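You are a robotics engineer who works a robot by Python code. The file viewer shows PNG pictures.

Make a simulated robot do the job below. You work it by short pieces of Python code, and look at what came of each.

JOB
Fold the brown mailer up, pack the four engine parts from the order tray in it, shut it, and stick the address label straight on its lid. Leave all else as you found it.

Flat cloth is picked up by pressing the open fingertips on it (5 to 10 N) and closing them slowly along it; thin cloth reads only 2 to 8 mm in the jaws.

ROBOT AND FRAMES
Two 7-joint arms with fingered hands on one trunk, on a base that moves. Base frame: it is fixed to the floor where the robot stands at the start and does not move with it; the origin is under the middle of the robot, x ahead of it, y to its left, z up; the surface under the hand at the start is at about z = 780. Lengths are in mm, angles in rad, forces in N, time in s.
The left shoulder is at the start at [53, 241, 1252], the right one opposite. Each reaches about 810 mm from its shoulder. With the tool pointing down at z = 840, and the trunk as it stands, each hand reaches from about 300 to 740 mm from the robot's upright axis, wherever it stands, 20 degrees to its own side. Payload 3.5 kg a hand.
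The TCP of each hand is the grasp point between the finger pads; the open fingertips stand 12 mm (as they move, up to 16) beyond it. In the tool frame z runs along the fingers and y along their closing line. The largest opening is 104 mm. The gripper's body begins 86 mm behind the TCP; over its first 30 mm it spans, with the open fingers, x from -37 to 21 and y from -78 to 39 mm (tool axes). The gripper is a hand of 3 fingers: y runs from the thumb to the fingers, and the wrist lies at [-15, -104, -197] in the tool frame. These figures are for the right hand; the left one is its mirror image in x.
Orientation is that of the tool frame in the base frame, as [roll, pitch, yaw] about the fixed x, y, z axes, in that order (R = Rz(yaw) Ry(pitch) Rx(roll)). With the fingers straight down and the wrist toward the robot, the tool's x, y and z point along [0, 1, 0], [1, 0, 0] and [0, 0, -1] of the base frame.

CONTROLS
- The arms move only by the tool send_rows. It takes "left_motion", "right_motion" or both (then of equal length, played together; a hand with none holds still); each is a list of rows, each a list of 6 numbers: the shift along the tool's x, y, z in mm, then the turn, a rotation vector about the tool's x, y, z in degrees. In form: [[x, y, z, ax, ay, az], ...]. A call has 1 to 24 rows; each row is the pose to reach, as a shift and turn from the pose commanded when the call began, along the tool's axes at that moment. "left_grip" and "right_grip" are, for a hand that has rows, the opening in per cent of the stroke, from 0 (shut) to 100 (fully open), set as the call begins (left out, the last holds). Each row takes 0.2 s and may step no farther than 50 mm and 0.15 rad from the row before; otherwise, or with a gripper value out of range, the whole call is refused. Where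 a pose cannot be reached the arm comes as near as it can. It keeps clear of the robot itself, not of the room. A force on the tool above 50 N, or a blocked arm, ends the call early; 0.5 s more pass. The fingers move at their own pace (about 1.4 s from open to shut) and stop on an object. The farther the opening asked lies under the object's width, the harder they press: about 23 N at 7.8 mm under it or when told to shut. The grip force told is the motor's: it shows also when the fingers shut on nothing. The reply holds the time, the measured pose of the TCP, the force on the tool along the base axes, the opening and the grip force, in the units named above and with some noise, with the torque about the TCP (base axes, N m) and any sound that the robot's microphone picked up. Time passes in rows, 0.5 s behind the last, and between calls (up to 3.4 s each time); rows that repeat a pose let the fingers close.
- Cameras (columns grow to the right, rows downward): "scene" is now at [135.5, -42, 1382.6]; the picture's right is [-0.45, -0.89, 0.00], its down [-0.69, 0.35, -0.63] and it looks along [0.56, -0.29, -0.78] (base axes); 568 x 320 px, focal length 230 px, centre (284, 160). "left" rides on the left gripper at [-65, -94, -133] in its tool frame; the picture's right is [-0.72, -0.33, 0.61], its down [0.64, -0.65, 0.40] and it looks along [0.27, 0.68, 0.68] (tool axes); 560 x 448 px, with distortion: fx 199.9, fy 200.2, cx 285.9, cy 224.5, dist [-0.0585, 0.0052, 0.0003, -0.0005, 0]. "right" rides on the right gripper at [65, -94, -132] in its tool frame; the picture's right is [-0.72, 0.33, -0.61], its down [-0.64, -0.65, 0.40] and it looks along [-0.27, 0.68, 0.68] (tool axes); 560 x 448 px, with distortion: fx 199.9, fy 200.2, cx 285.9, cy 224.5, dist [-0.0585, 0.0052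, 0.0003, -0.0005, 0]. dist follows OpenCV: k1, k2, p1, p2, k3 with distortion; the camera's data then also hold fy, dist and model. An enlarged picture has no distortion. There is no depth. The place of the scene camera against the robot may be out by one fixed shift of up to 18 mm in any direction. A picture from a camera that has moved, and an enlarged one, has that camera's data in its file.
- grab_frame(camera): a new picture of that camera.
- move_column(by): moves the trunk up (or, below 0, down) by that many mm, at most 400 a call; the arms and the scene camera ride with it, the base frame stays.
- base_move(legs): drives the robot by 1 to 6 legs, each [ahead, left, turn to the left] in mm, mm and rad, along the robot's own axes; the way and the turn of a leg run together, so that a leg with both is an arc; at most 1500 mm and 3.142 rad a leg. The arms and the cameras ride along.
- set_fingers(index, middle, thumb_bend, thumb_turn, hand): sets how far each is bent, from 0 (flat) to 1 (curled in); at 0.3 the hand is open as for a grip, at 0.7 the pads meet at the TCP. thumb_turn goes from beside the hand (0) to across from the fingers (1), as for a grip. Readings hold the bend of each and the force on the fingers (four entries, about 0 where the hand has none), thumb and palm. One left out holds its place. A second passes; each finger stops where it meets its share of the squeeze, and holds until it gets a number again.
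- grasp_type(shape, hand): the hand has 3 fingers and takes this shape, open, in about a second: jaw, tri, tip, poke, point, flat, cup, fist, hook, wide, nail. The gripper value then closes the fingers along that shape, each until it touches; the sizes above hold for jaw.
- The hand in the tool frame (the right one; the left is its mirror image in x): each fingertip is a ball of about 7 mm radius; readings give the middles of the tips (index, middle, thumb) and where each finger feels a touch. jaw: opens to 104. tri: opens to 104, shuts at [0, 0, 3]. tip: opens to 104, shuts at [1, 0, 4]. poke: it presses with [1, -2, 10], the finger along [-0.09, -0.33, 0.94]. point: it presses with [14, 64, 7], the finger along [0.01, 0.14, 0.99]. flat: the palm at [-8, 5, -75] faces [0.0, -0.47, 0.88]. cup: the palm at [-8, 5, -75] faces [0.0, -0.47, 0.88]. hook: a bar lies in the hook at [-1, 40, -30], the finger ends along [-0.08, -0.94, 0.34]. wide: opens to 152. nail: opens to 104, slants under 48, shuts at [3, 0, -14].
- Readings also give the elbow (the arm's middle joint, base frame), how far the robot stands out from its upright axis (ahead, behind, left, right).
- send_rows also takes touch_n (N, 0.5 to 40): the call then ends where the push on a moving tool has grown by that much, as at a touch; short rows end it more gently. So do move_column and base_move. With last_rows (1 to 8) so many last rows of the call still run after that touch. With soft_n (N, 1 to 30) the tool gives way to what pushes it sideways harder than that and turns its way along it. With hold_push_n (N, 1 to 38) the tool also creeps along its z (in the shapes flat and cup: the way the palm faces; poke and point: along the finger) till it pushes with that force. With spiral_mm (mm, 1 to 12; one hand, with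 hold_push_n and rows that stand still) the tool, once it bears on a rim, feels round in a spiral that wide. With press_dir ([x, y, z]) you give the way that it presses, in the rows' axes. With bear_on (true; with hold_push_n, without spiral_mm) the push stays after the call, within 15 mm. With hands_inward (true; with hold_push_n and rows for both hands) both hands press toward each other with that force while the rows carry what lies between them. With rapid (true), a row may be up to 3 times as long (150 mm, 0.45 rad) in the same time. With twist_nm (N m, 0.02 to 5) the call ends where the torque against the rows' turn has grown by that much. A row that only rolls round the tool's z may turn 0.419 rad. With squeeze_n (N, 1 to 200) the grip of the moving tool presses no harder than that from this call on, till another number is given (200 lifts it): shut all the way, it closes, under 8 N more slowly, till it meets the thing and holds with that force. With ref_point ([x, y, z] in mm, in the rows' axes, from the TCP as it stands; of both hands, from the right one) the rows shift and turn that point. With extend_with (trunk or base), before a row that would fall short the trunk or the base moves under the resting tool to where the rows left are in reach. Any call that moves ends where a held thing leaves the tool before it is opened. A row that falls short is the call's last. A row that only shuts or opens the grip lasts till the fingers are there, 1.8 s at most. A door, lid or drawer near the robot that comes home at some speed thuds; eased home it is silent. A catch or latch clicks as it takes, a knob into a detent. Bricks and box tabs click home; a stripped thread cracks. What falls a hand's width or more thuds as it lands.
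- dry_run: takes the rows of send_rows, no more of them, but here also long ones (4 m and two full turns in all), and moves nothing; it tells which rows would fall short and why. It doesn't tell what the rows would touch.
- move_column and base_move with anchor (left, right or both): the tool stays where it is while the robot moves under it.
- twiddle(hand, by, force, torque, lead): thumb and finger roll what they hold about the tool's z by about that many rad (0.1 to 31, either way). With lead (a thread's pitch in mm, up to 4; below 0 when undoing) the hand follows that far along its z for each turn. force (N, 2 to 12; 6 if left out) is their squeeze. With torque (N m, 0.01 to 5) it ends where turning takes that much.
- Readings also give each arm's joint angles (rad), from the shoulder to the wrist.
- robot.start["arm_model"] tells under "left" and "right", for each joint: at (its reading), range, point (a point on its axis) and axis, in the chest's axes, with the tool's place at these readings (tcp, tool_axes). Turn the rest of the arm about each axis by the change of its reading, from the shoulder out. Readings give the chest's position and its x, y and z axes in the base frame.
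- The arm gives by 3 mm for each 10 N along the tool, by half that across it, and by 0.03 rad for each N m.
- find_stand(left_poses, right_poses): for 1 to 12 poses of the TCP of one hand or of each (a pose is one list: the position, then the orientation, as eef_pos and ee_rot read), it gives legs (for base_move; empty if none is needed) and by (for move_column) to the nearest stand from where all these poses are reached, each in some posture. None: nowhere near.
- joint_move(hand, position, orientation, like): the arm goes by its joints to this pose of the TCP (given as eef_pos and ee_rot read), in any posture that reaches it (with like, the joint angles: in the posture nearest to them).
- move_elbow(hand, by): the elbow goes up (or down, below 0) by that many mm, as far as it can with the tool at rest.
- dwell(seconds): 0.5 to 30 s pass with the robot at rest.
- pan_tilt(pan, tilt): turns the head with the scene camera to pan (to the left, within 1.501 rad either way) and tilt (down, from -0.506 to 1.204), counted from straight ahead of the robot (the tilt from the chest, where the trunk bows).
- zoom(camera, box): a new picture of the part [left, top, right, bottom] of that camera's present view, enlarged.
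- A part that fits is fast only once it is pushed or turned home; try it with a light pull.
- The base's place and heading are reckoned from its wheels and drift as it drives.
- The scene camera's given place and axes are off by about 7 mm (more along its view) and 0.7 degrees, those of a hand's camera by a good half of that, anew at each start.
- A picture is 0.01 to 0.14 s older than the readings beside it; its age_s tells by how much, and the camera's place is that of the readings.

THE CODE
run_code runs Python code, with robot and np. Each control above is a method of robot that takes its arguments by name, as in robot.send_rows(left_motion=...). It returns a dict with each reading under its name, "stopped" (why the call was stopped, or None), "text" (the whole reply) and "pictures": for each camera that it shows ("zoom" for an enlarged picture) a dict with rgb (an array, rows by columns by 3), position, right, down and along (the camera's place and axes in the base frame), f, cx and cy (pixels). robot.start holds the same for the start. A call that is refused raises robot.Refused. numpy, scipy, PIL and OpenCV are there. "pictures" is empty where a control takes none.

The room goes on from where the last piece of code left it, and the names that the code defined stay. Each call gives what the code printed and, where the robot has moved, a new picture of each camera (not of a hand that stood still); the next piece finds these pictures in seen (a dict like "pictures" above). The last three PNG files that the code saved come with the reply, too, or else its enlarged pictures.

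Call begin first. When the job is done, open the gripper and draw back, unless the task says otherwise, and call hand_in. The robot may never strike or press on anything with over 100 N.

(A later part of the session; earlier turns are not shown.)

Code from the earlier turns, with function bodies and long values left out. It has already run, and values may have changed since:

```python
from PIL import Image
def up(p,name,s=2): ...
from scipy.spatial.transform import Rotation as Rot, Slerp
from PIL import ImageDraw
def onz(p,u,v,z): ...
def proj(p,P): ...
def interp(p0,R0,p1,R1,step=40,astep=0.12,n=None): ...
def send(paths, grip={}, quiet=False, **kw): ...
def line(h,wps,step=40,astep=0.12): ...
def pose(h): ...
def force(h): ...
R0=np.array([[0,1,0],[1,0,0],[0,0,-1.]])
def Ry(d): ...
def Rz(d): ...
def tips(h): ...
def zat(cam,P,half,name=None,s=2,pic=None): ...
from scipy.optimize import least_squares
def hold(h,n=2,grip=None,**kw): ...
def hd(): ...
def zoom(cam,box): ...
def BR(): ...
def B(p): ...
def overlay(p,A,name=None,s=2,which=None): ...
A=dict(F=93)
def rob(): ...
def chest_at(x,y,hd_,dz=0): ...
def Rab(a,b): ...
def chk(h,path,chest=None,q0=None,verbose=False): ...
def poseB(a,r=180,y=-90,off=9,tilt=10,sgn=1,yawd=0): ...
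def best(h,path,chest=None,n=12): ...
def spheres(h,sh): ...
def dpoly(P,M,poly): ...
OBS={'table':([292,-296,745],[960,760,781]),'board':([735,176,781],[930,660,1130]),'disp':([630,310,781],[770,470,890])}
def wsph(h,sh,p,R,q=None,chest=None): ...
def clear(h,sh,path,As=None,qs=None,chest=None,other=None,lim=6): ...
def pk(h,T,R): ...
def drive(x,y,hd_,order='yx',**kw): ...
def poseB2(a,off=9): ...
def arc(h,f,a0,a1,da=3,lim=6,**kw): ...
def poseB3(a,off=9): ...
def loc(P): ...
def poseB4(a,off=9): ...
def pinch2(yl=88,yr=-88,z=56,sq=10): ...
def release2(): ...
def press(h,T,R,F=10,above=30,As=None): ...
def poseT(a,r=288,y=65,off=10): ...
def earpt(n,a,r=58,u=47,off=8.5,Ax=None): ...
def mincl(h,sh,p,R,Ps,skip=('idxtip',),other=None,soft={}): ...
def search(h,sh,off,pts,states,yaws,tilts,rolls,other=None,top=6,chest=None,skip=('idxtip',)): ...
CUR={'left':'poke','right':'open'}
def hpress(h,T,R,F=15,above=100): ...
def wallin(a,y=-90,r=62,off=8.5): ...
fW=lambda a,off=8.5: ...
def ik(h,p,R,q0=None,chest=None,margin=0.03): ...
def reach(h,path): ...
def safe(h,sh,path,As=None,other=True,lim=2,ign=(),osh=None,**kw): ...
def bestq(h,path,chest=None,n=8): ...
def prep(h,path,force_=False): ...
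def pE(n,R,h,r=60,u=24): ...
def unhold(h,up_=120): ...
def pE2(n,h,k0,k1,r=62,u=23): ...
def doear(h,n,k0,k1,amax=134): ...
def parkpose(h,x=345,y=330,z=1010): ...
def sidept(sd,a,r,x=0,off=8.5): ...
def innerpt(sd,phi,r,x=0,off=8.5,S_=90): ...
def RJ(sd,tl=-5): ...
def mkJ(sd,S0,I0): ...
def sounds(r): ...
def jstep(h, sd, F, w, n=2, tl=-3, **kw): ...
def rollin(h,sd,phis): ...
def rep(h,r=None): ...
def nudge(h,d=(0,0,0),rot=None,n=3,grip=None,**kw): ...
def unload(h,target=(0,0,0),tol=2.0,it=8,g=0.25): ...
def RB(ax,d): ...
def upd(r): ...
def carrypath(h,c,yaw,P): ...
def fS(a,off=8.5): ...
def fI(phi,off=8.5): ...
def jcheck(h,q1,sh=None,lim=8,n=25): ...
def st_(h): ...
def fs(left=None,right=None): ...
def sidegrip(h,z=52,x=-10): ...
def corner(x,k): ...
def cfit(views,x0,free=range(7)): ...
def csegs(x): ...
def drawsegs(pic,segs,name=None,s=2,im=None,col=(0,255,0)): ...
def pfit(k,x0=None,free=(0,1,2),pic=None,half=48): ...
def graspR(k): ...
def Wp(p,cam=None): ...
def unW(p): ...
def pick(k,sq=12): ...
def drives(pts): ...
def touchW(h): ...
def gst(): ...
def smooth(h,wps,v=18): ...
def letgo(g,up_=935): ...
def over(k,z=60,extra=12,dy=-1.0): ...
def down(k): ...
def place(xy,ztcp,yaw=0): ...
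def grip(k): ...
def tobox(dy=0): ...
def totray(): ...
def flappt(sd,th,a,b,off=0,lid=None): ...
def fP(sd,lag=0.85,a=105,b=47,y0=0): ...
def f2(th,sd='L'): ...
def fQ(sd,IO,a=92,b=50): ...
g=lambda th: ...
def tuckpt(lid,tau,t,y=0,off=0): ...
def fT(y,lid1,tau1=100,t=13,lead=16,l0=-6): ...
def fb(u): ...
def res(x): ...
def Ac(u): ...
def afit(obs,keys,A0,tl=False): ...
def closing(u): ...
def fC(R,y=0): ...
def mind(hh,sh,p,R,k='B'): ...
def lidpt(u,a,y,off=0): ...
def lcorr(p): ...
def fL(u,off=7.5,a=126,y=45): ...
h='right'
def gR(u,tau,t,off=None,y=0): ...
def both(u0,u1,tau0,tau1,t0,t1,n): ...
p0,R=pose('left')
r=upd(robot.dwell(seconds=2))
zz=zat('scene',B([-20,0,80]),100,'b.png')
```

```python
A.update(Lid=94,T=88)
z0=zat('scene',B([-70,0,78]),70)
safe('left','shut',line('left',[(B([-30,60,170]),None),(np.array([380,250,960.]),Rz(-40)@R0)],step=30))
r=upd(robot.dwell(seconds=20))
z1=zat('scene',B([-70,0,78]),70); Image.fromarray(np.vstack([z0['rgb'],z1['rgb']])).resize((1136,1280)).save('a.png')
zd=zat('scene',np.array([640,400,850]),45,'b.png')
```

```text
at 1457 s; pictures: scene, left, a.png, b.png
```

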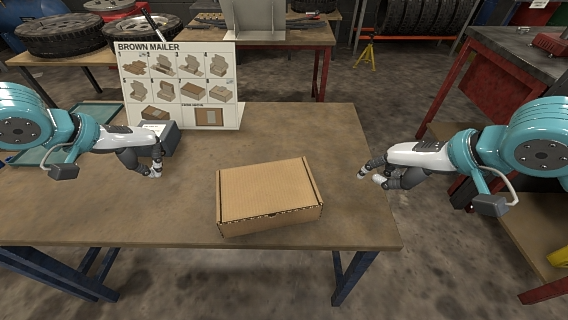

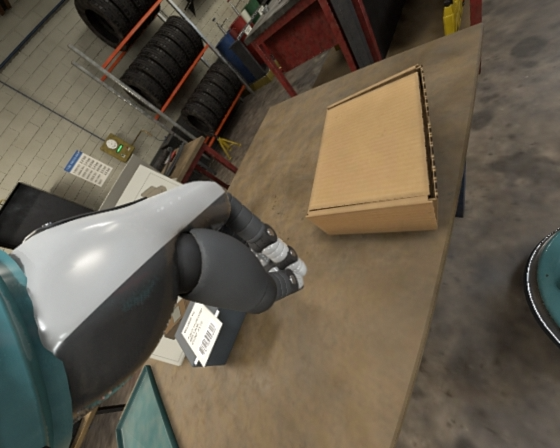

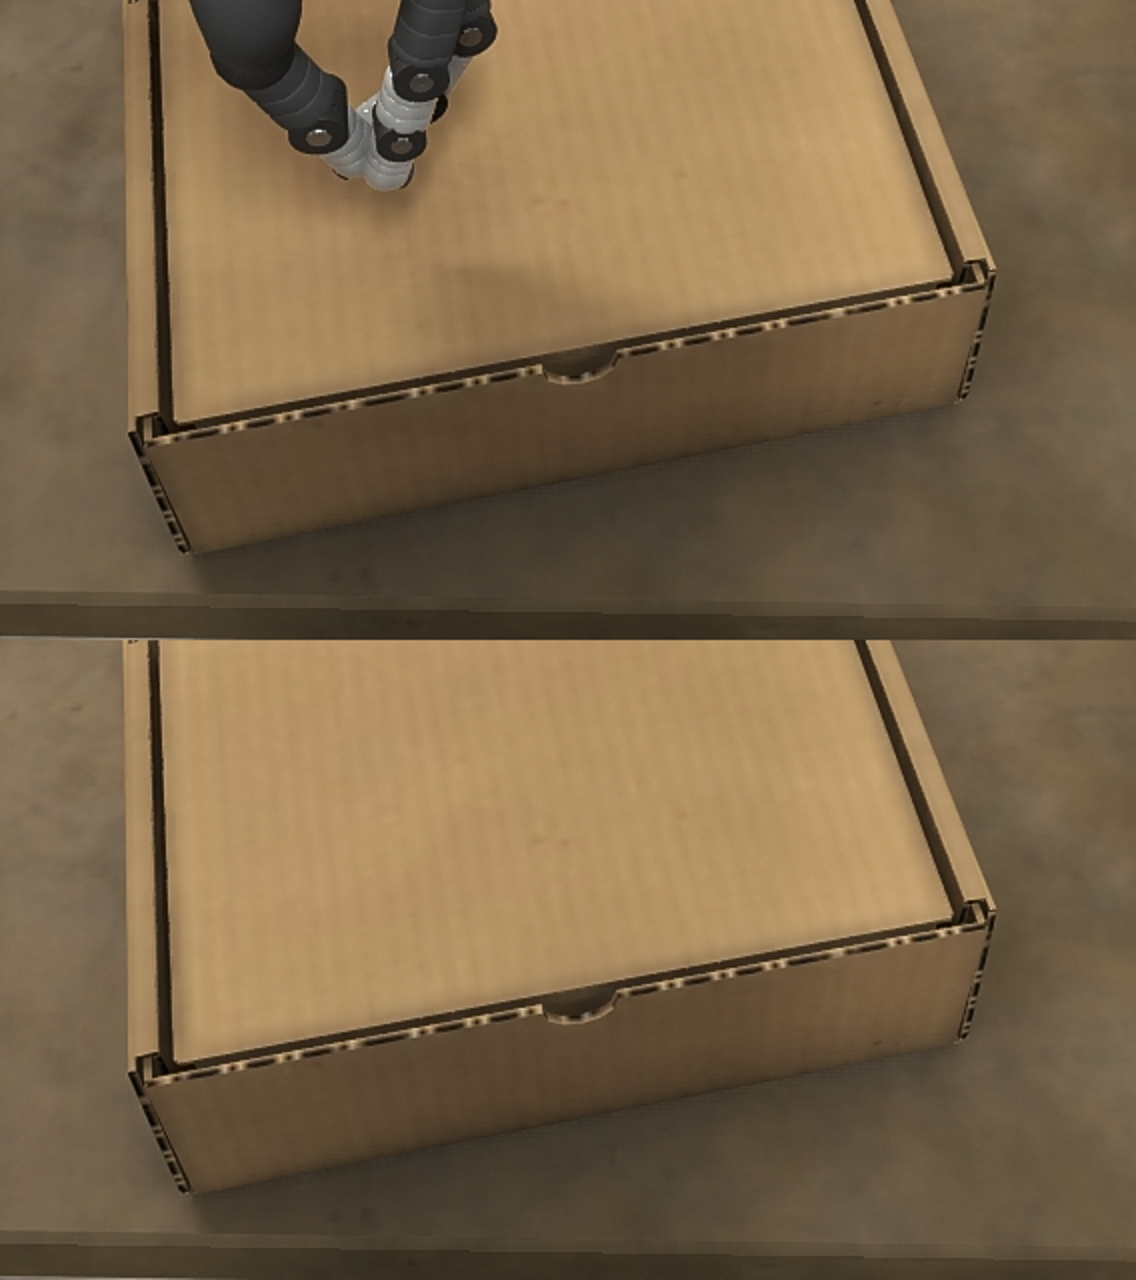

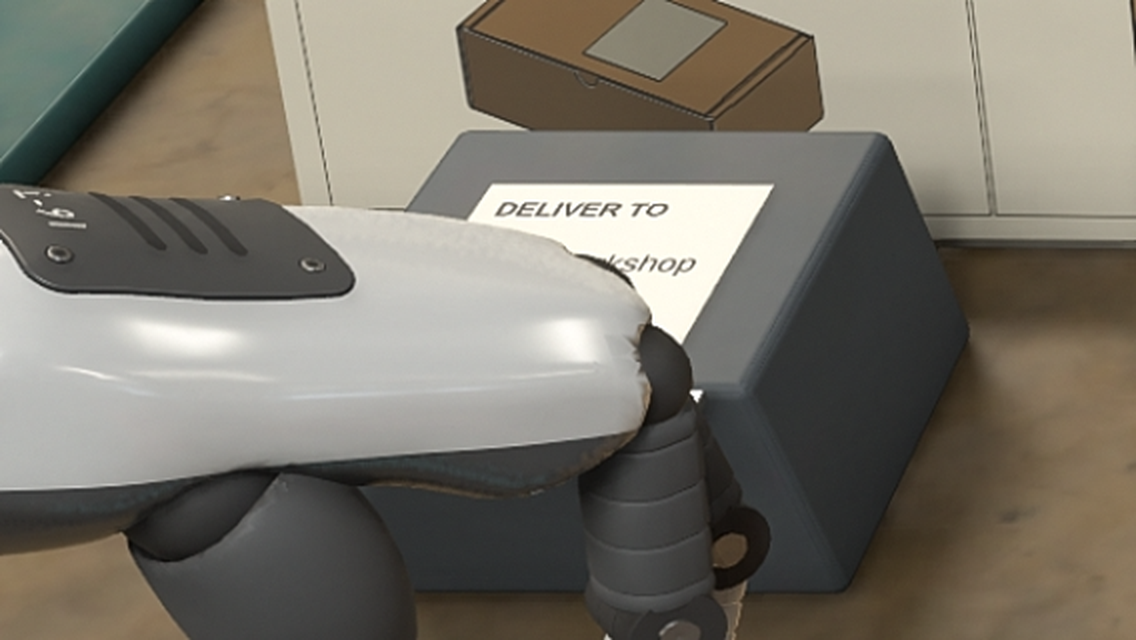

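```python
OBS.update(disp=([565,335,781],[745,480,870]),board=([735,150,781],[930,600,1130]))
for k in('stand','bits'): pass
Rv=Rz(25)@Ry(-35)@R0
o=bestq('left',[(np.array([440,400,900.]),Rv)]); print([(a[0],a[1],np.round(a[2][0],2).tolist()) for a in o[:2]])
drive(-130,150,0,order='d'); upd(robot.pan_tilt(pan=0.2,tilt=0.75)); print(pose('left')[0],pose('right')[0])
zd=zat('scene',np.array([640,400,850]),42,'a.png')
```

```text
[(np.float64(0.0), np.float64(0.36), [-0.02, 1.51, -0.57, 2.16, -0.3, -1.3, 2.06]), (np.float64(0.0), np.float64(0.36), [-0.19, 0.42, 0.37, 2.16, -0.26, -0.91, 0.78])]
drive None [-127.1  149.7   -0.2] [505.0, 240.0, 609.0, 525.0]
[293.5 501.2 960.8] [336.4  17.1 974.2]
at 1461 s; pictures: scene, right, left, a.png
```

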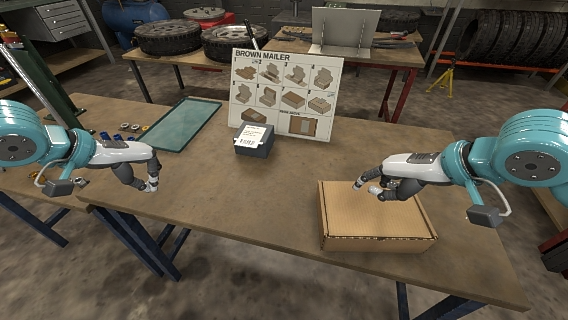

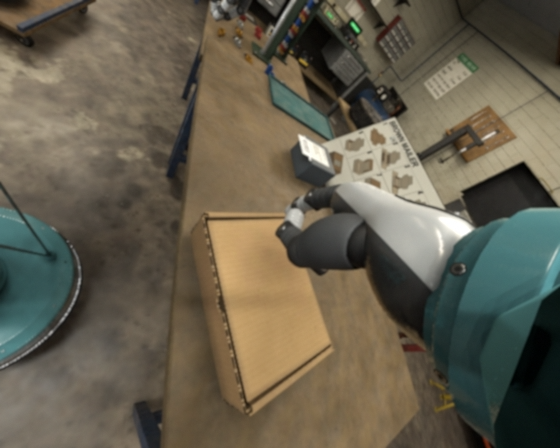

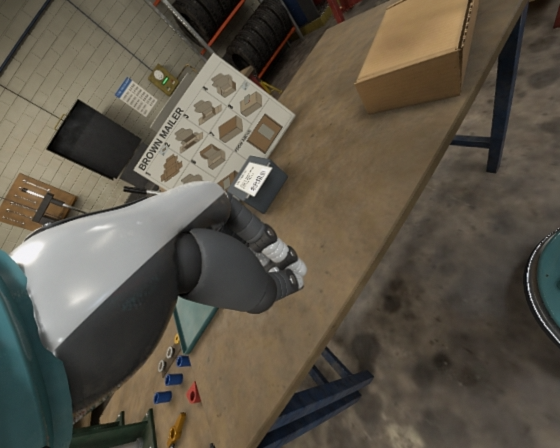

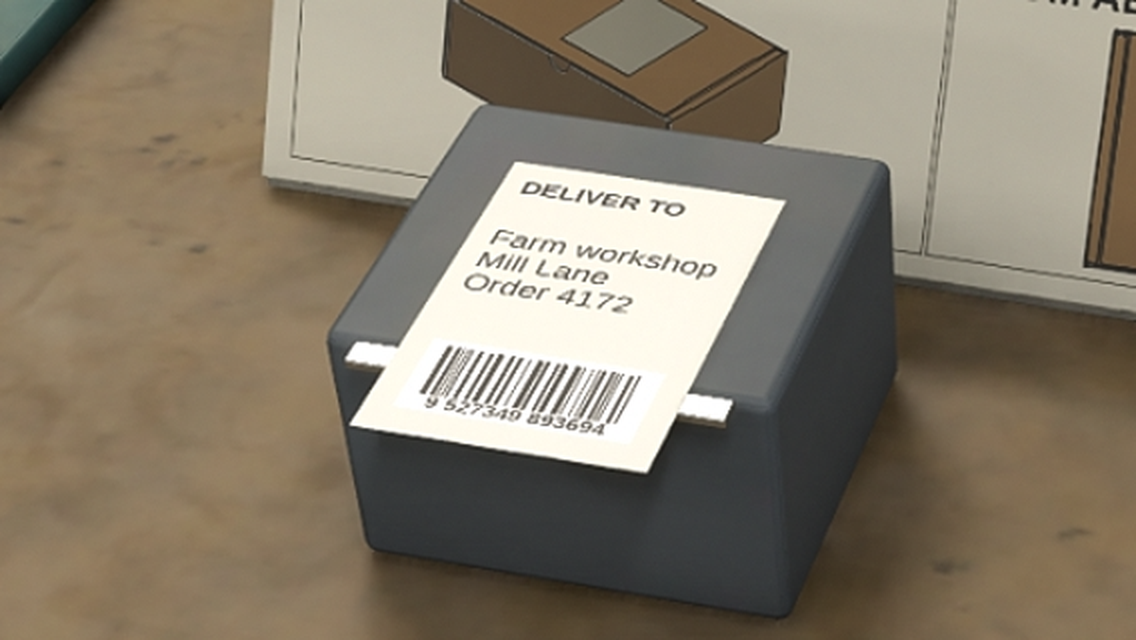

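```python
DP,e=cfit([(zd,dict(BL=(482,101),BR=(890,162),FR=(775,402),FL=(327,332),fl=(368,550),fr=(792,619),br=(898,375)))],[660,410,0,110,115,70,781],range(6)); print(DP,e)
zt_=DP[6]+DP[5]+0.5
LC=np.array([onz(zd,u/2,v/2,zt_) for u,v in[(514,162),(787,200),(648,472),(350,426)]]); print(LC,[np.linalg.norm(LC[i]-LC[(i+1)%4]).round(1) for i in range(4)])
print([onz(zd,u/2,v/2,zt_-0.5) for u,v in[(345,362),(728,422)]],corner(DP,'FL'),corner(DP,'FR'))
print(np.degrees(np.arctan2(*(LC[0]+LC[1]-LC[2]-LC[3])[1::-1])))
Rv=Rz(15)@Ry(-40)@R0
pl=line('left',[(np.array([400,470,930.]),Rz(-10)@Ry(-15)@R0),(np.array([500,500,880.]),Rv)],step=30); print(chk('left',pl)[:2])
safe('left','shut',pl)
zl=zat('left',np.array([600,410,845]),90,'b.png')
```

```text
[667.9 394.2  -2.6 106.3 118.3  73.8 781. ] 0.6238089533803598
[[697.1 432.3 855.3]
 [694.7 355.7 855.3]
 [580.2 360.8 855.3]
 [582.5 436.9 855.3]] [np.float64(76.7), np.float64(114.6), np.float64(76.2), np.float64(114.7)]
[array([606.6, 447.2, 854.8]), array([602.7, 347.1, 854.8])] [617.4 455.7 854.8] [612.1 337.5 854.8]
-2.4389404472530325
(np.float64(0.0), np.float64(0.33))
at 1463 s; pictures: scene, left, b.png
```

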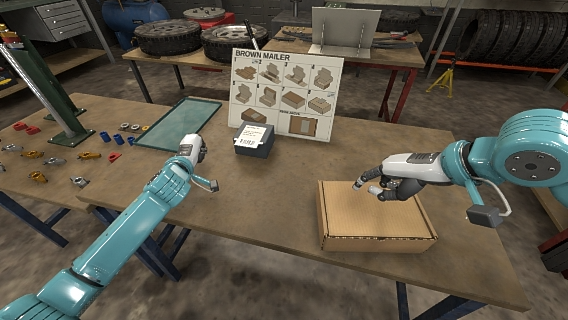

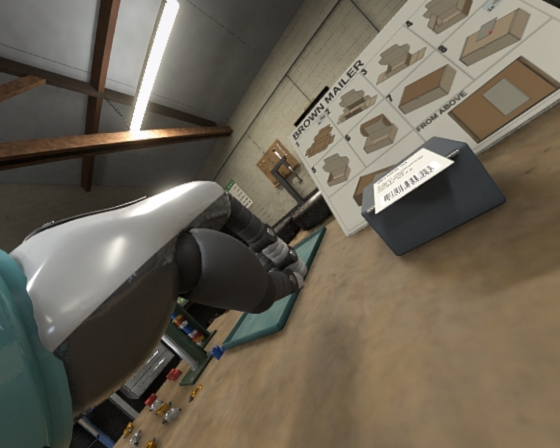

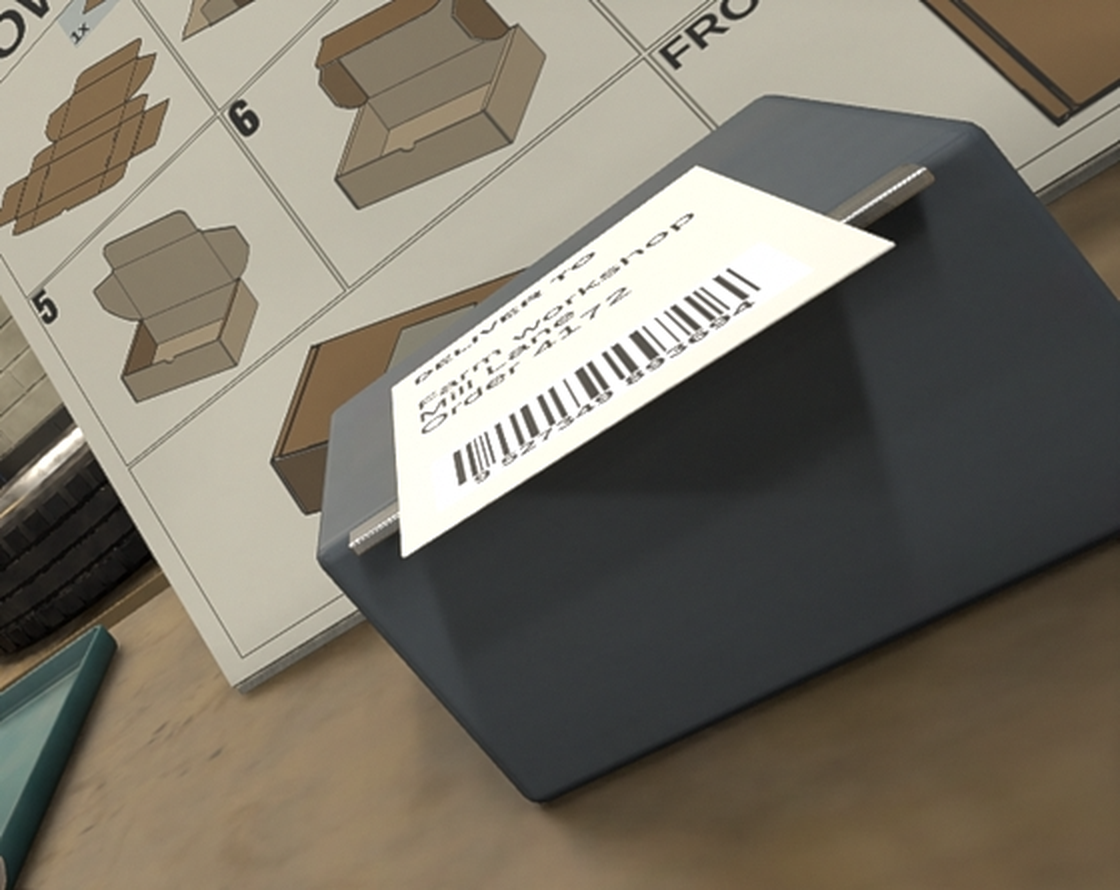

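```python
h='left'
zt_=856.0; LC=np.array([onz(zd,u/2,v/2,zt_) for u,v in[(514,162),(787,200),(648,472),(350,426)]]); LY=-2.4
E0=(LC[2]+LC[3])/2; ex=Rz(LY)@[1,0,0]; print(E0)
def RP(yaw,p): return Rz(yaw)@Ry(-p)@R0
CT=np.array([1.0,-1.5,3.7])
def lab(d,p=60,dz=0): R=RP(LY,p); return E0+ex*d+[0,0,dz]-R@CT,R
OBS['disp']=([604,335,781],[725,458,856])
hold(h,3,27,squeeze_n=200); CUR[h]=27.
pl=line(h,[(np.array([490,450,880.]),RP(0,50)),lab(-50),lab(-24)],step=25); full=pl+[lab(12)]
w,m,qs=chk(h,full); print(w,m,np.round(qs[-1],2),clear(h,27.,full,qs=qs,lim=25))
safe(h,27.,pl,lim=8)
hold(h,2); print(tips(h),lab(-24)[0]-pose(h)[0])
zl=zoom('left',[200,170,400,330]); zc=lcorr(zl); im=drawsegs(zc,[(LC[i],LC[(i+1)%4]) for i in range(4)]); d=ImageDraw.Draw(im)
for t in tips(h):
    u,v=proj(zc,t)[0]*2; d.ellipse([u-5,v-5,u+5,v+5],outline=(255,0,0))
im.save('b.png')
zz=zat('scene',E0,35); im=drawsegs(zz,[(LC[i],LC[(i+1)%4]) for i in range(4)]); d=ImageDraw.Draw(im)
for t in tips(h):
    u,v=proj(zz,t)[0]*2; d.ellipse([u-5,v-5,u+5,v+5],outline=(255,0,0))
im.save('a.png')
```

```text
[580.6 398.6 856. ]
0.0 0.46 [ 0.6  0.1 -0.1  1.   0.2  0.3 -0. ] {'idx/disp': (14.4, 8), 'idxtip/disp': (11.2, 8), 'mid/disp': (17.8, 8), 'midtip/disp': (11.1, 8), 'thb/disp': (19.4, 8), 'thbtip/disp': (14.0, 8)}
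[[567.3 394.3 874.8]
 [567.9 410.6 874. ]
 [545.6 400.9 838.6]] [ 0.3 -1.5  0.6]
at 1467 s; pictures: scene, left, b.png, a.png
```

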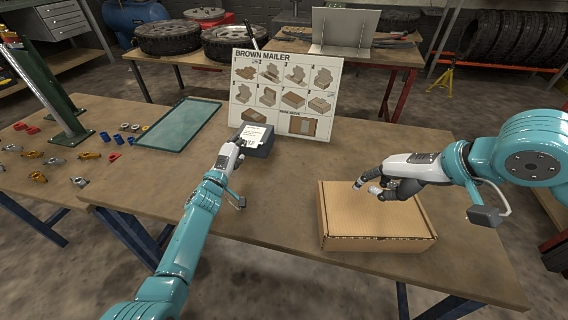

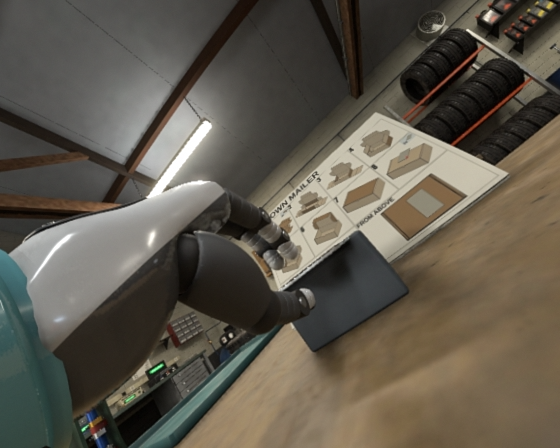

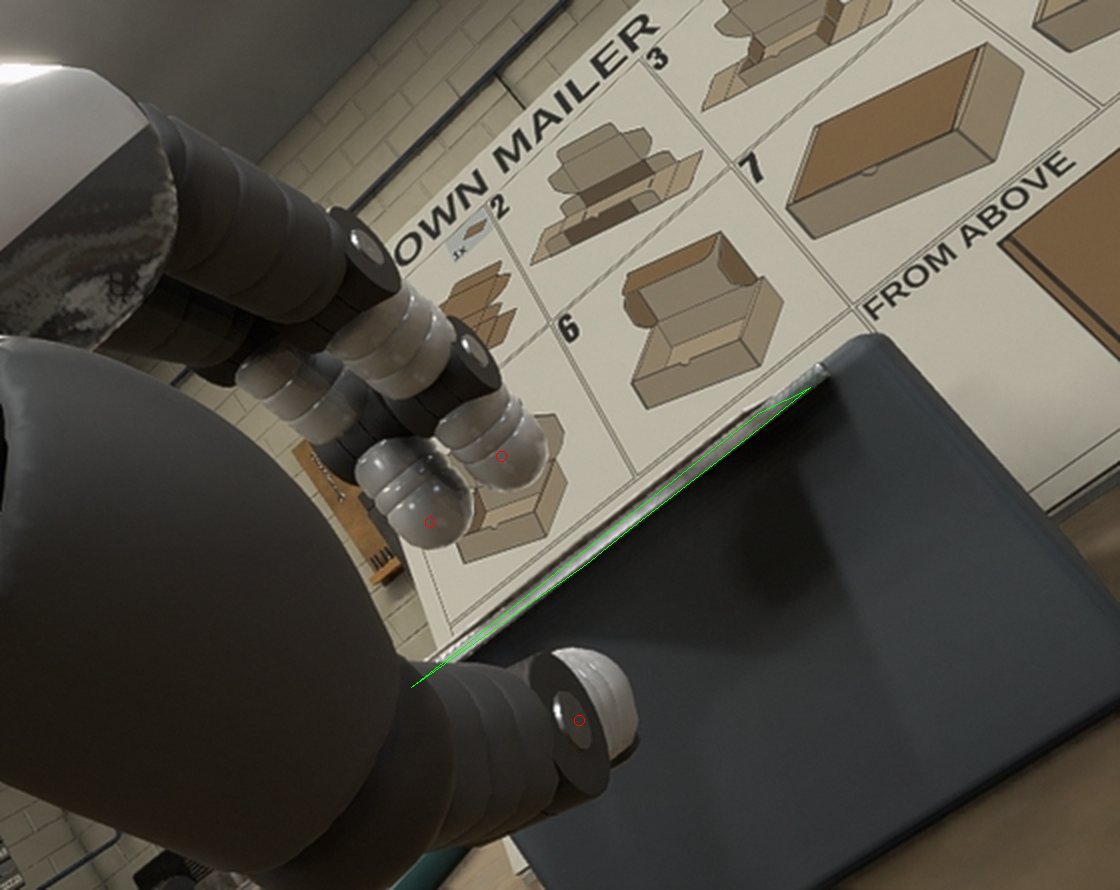

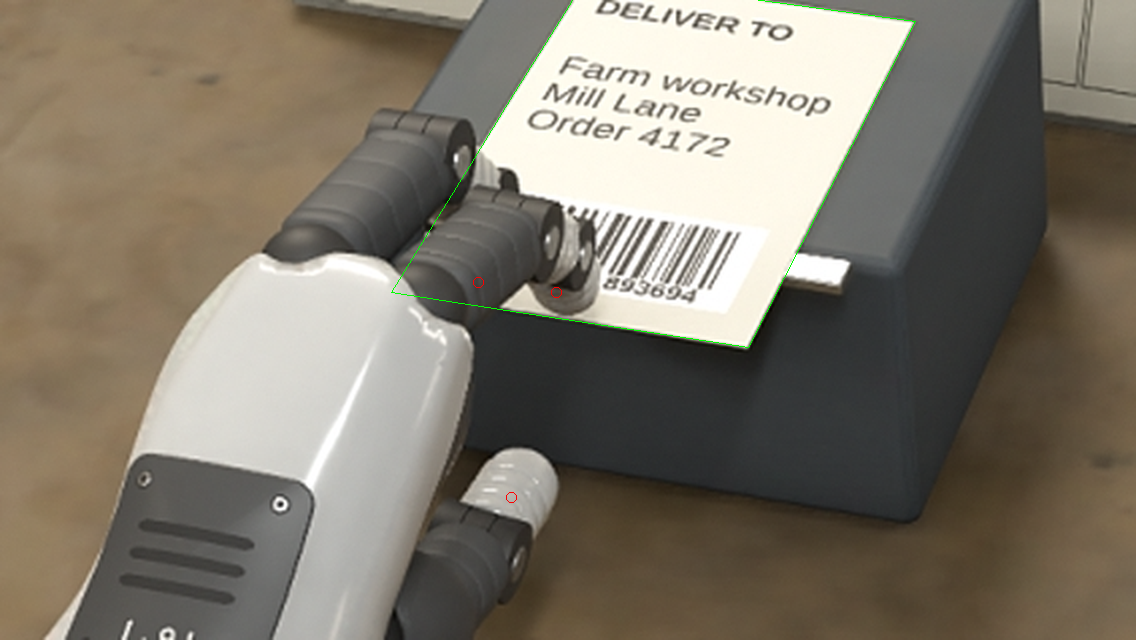

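```python
r=send({h:line(h,[lab(12,dz=0.5)],step=5)+[lab(12,dz=0.5)]},touch_n=2,quiet=True); print(r['stopped'],tips(h),force(h))
if not r['stopped']:
    r=send({h:[lab(12,dz=0.5)]*7},{h:0},squeeze_n=10,quiet=True); gst(); print(touchW(h),force(h)); CUR[h]='shut'
zl=zoom('left',[200,170,400,330]); up(zl,'b.png')
zz=zat('scene',E0+ex*30,35); im=drawsegs(zz,[(LC[i],LC[(i+1)%4]) for i in range(4)],'a.png')
```

```text
None [[604.7 390.8 875.9]
 [605.1 407.1 875.1]
 [583.  397.1 839.6]] [-0.2 -0.4 -0.4]
t 1471.5 w 0.1 [11.1, 1.9, 0.0, 0.0, 11.0, 0.1] [[-7.6, 1.3, 7.4], [12.6, 1.8, 8.4], [-1.1, -7.9, -8.5]] [591. 397. 861.]
[[598.2, 389.5, 858.2], [600.2, 409.6, 858.1], [580.1, 396.9, 858.0]] [ 0.1 -0.2  1.1]
at 1472 s; pictures: scene, left, b.png, a.png
```

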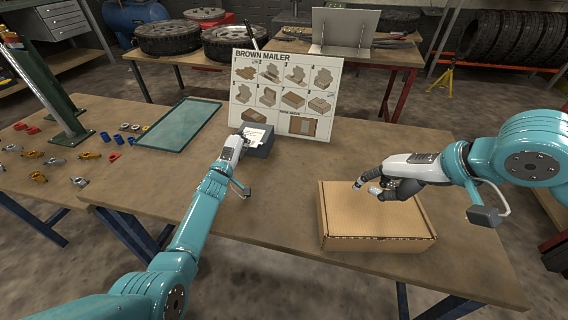

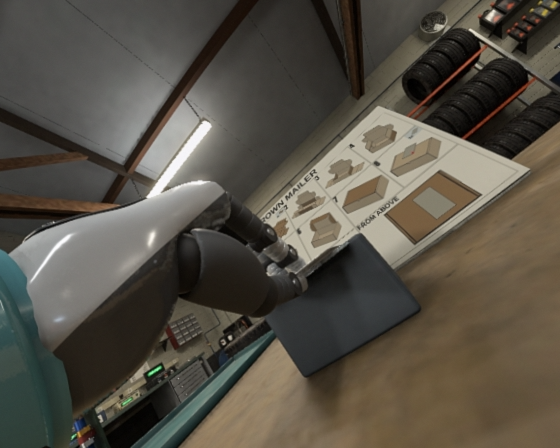

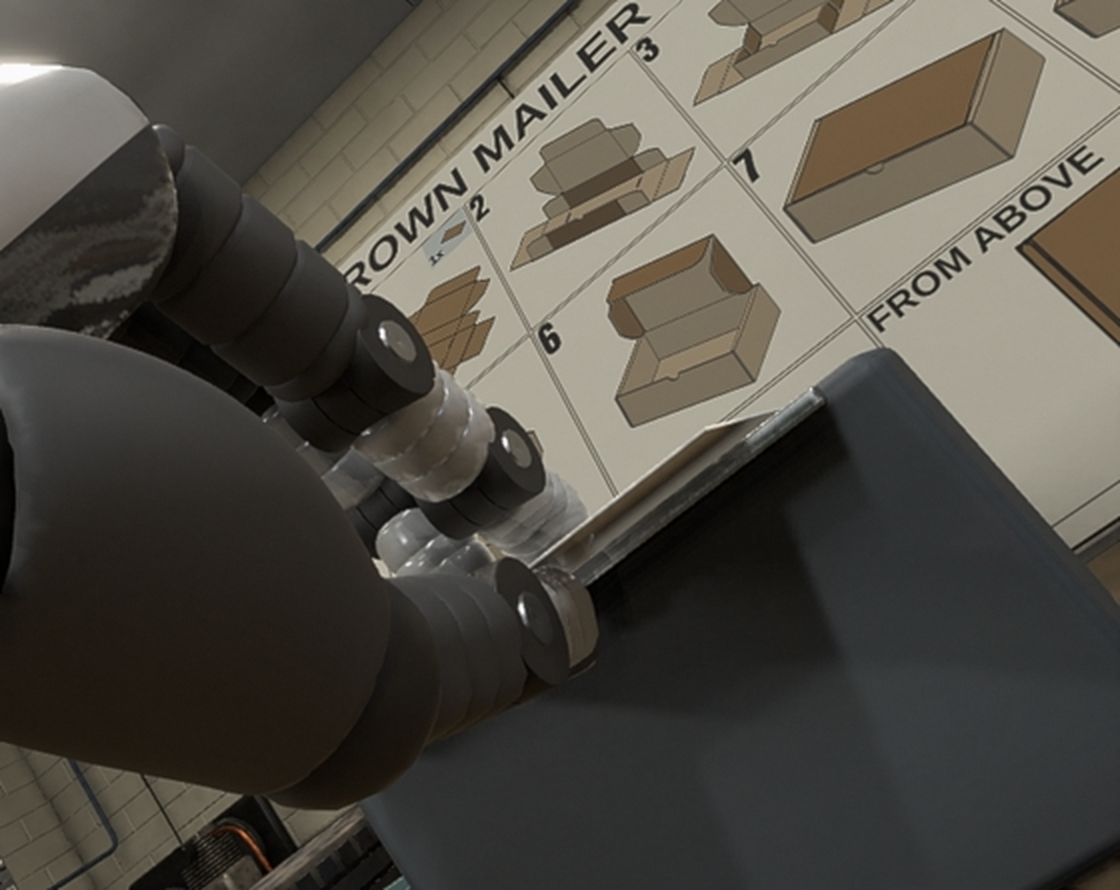

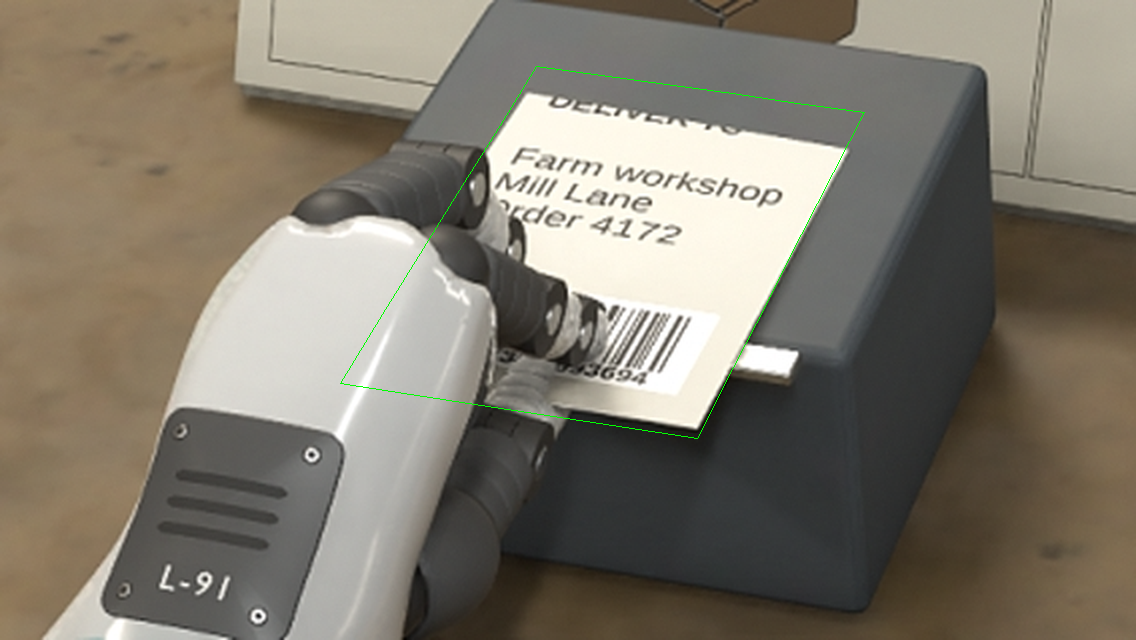

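```python
p0,R=pose(h); Lr=104.
pth=[(p0+ex*(Lr*(1-np.cos(a)))*0.3+[0,0,Lr*np.sin(a)],R) for a in np.radians(np.arange(1.5,16.6,1.5))]
r=send({h:pth},touch_n=5,quiet=True); print(r['stopped'],force(h)); gst()
zl=zoom('left',[200,170,400,330]); up(zl,'b.png')
zz=zat('scene',E0+ex*30+[0,0,15],35); im=drawsegs(zz,[(LC[i],LC[(i+1)%4]) for i in range(4)],'a.png')
```

```text
None [ 0.7 -0.2  0. ]
t 1474.2 w 0.1 [6.1, 1.8, 0.1, 0.1, 7.6, 0.1] [[-5.8, -1.8, 5.1], [11.2, 0.0, 4.3], [-0.4, -3.1, 0.9]] [591. 397. 888.]
at 1474 s; pictures: scene, left, b.png, a.png
```

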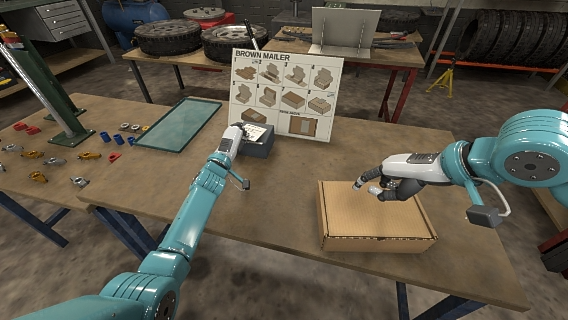

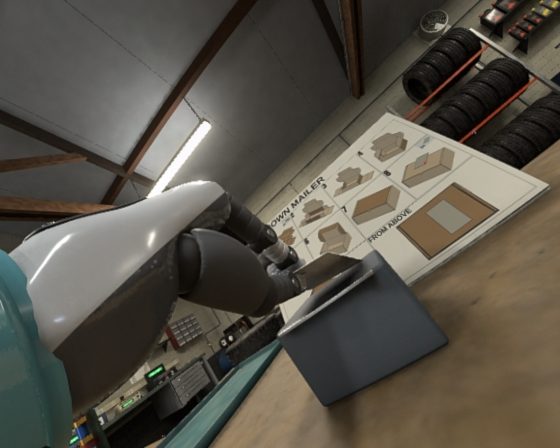

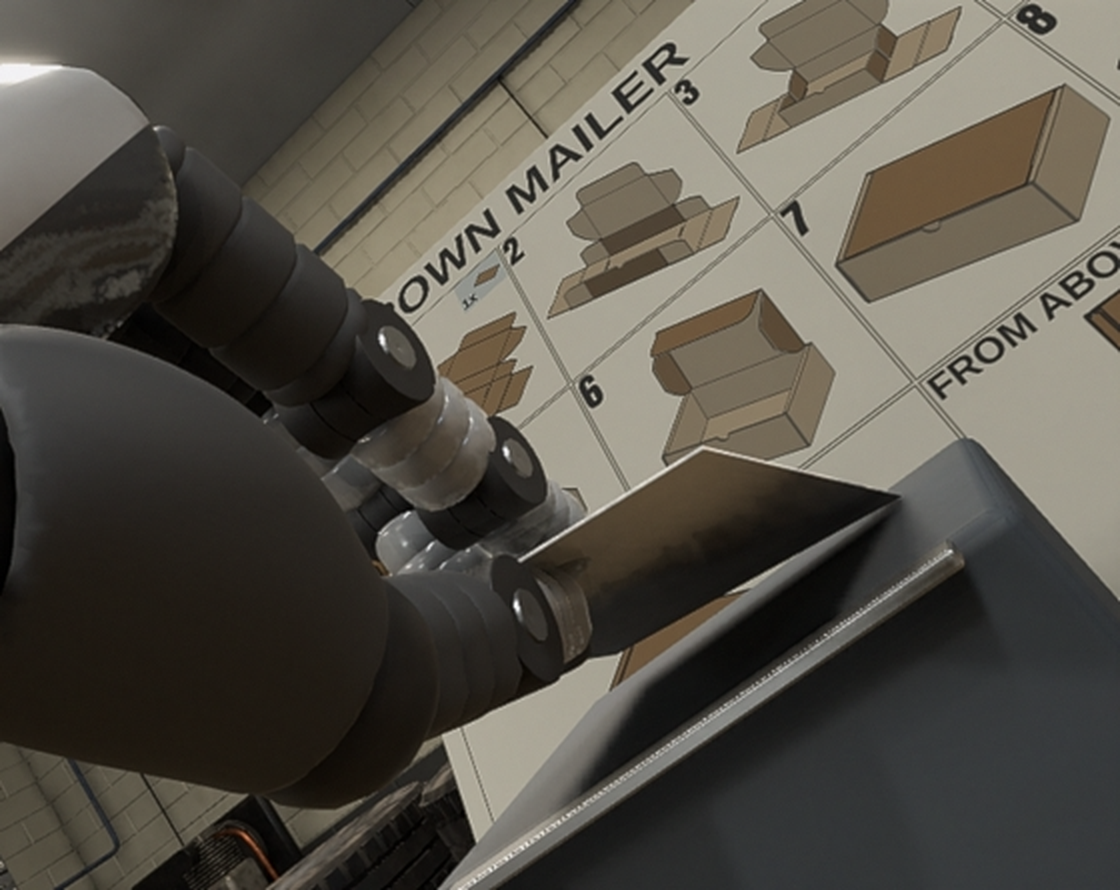

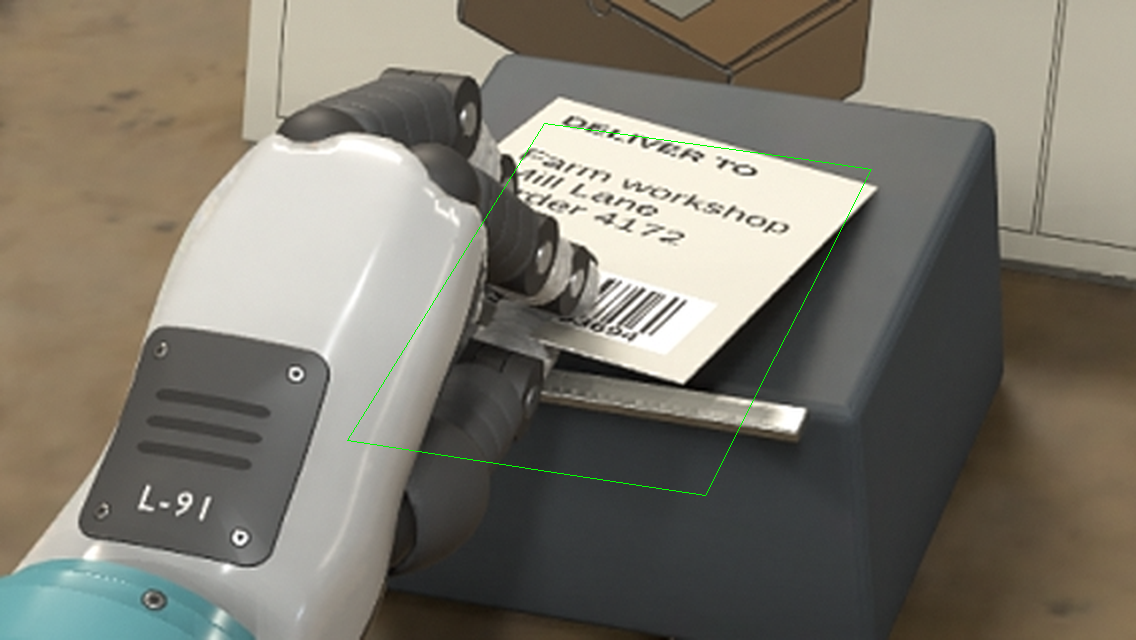

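```python
p0,R=pose(h)
r=send({h:interp(p0,R,p0+[0,0,42],R,step=3)},touch_n=5,quiet=True); print(r['stopped'],force(h)); gst()
zl=zoom('left',[220,190,420,350]); up(zl,'b.png')
zz=zat('scene',pose(h)[0]+ex*40+[0,0,-15],35,'a.png')
```

```text
None [-0.1 -0.3  0.1]
t 1477.4 w 0.1 [6.1, 2.5, 0.1, 0.0, 8.5, 0.1] [[-5.9, -3.8, 3.9], [11.9, -0.7, 3.0], [-0.9, -1.7, 2.4]] [591. 397. 932.]
at 1477 s; pictures: scene, left, b.png, a.png
```

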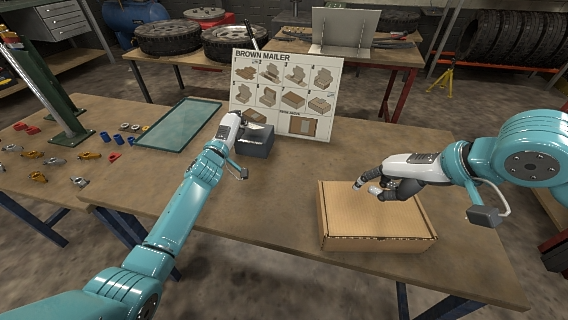

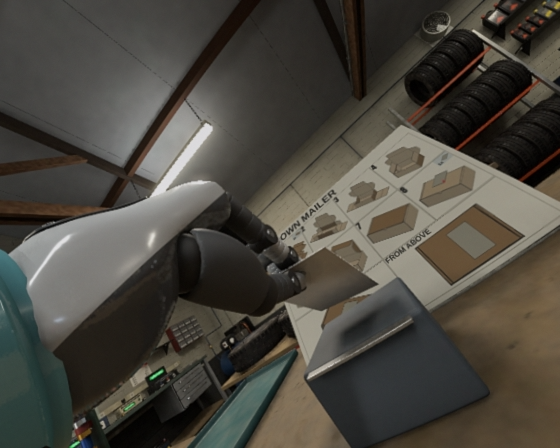

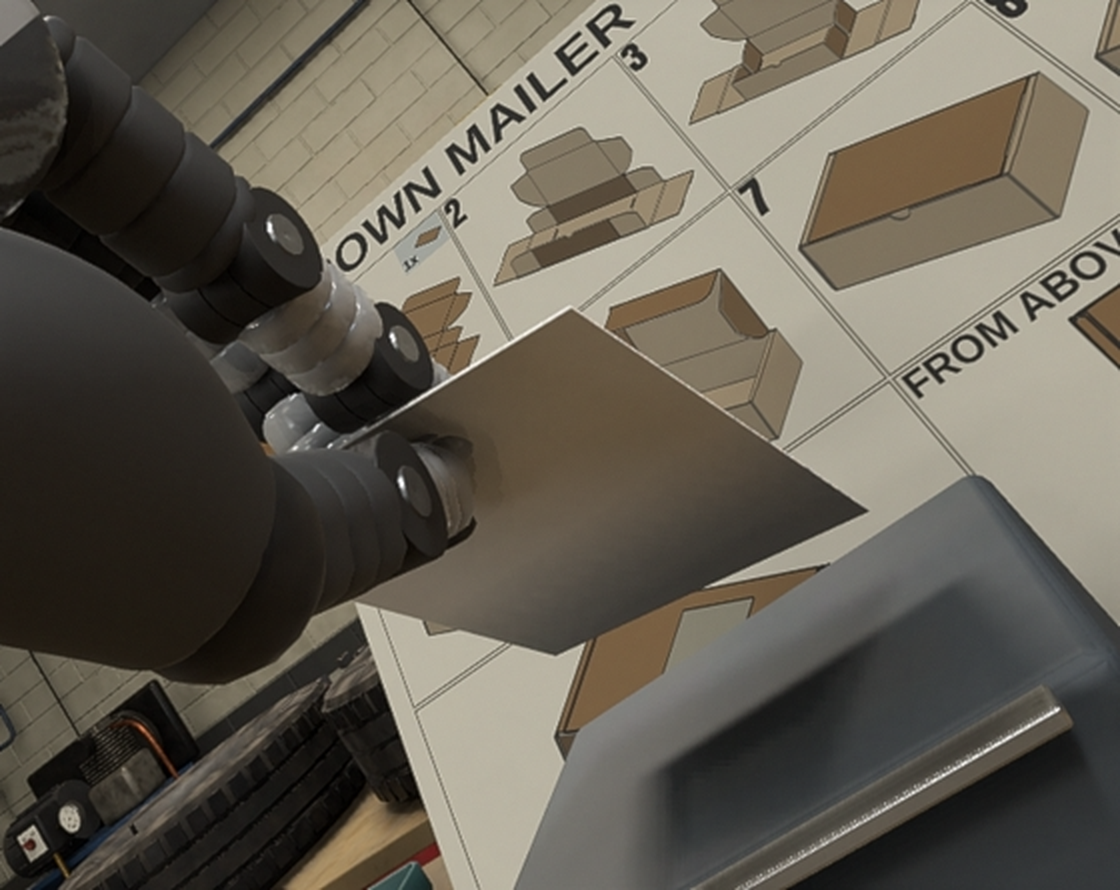

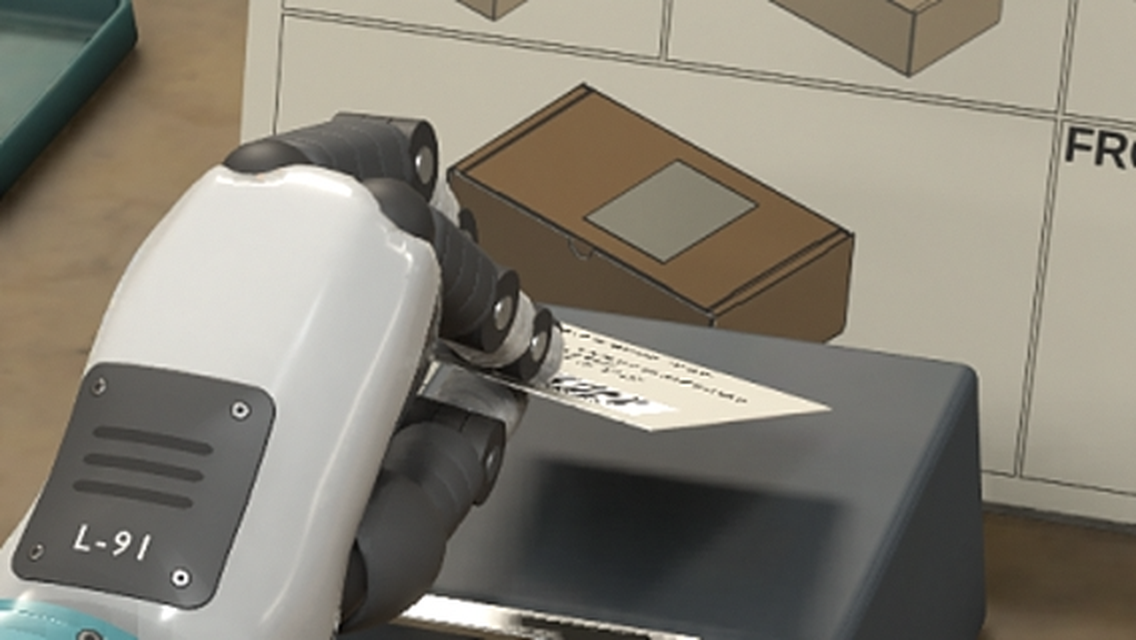

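```python
LW,LL=38.1,57.1
LCN=dict(FL=(LL,LW),FR=(LL,-LW),NR=(-LL,-LW),NL=(-LL,LW))   # F = far end
def lfit(obs,c0,R0_,prior=0.0):
    def f(x):
        R=Rot.from_rotvec(x[3:]/100).as_matrix()@R0_; o=[]
        for q,k,uv in obs:
            if isinstance(k,tuple):   # a point on the edge between two corners
                Q=[c0+x[:3]+R@np.r_[LCN[kk],0] for kk in k]; U=proj(q,Q); d=U[1]-U[0]; d/=np.linalg.norm(d); e=np.array(uv)/2-U[0]
                o+=[(d[0]*e[1]-d[1]*e[0])*np.linalg.norm(Q[0]-q['position'])/q['f']]
            else:
                Q=c0+x[:3]+R@np.r_[LCN[k],0]; o+=list((proj(q,Q)[0]-np.array(uv)/2)*np.linalg.norm(Q-q['position'])/q['f'])
        return np.r_[o,x*(prior+1e-3)]
    so=least_squares(f,np.zeros(6)); R=Rot.from_rotvec(so.x[3:]/100).as_matrix()@R0_; c=c0+so.x[:3]
    print('label',c,'roll,pitch,yaw',Rot.from_matrix(R).as_euler('xyz',degrees=True),'res',np.round(so.fun[:-6],1)); return c,R
zc=lcorr(zl); p0,R=pose(h)
c,Rlab=lfit([(zc,'NR',(572,306)),(zc,'FR',(868,511)),(zc,'FL',(556,655)),(zc,('NR','NL'),(345,440)),(zc,('FL','NL'),(358,602)),(zz,'NR',(653,431)),(zz,'FR',(831,408))],p0+[42,0,-22],Rz(-5)@Ry(25))
Lt=(R.T@(c-p0),R.T@Rlab); print(Lt[0],'pinch in label frame',Rlab.T@(p0+R@CT-c))
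def handfor(cl,Rl_): R=Rl_@Lt[1].T; return cl-R@Lt[0],R
ZL=78.5
def labpose(tilt,hgt,xy=(0,-20)):   # far edge hgt above the lid, tilted by tilt about it
    Rl_=BR()@Ry(tilt); far=B([xy[0]+LL,xy[1],ZL+hgt]); return far-Rl_@[LL,0,0],Rl_
for t in(22,14,11,9):
    P,R=handfor(*labpose(t,0)); print(t,loc(P),Rot.from_matrix(BR().T@R@R0.T).as_euler('xyz',degrees=True),clear(h,'shut',[(P,R)],lim=8))
```

```text
label [630.  396.3 908.2] roll,pitch,yaw [ 8.8 32.1 -3.6] res [ 1.6 -1.1  1.3 -0.4  0.   0.3  0.4 -0.5 -2.1 -0.2 -1.6 -0.9]
[ 1.1 -1.2 45.5] pinch in label frame [-41.7  -1.1  -1.8]
22 [-38.1 -21.9 116.6] [-23.  -68.3  25.8] {}
14 [-42.5 -21.9 103. ] [-36.6 -75.1  38.8] {'thb/F': (1.0, 0), 'thb/Lid': (4.9, 0), 'thb/T': (4.9, 0)}
11 [-43.6 -21.9  97.7] [-45.2 -77.3  47.2] {'thb/F': (-6.5, 0), 'thb/Lid': (-1.4, 0), 'thbtip/Lid': (6.5, 0), 'thb/T': (-1.4, 0)}
9 [-44.2 -21.9  94.2] [-52.7 -78.6  54.5] {'thb/F': (-10.6, 0), 'thb/Lid': (-5.6, 0), 'thbtip/Lid': (3.0, 0), 'thb/T': (-4.9, 0)}
at 1477 s; pictures: none, as the robot has not moved
```

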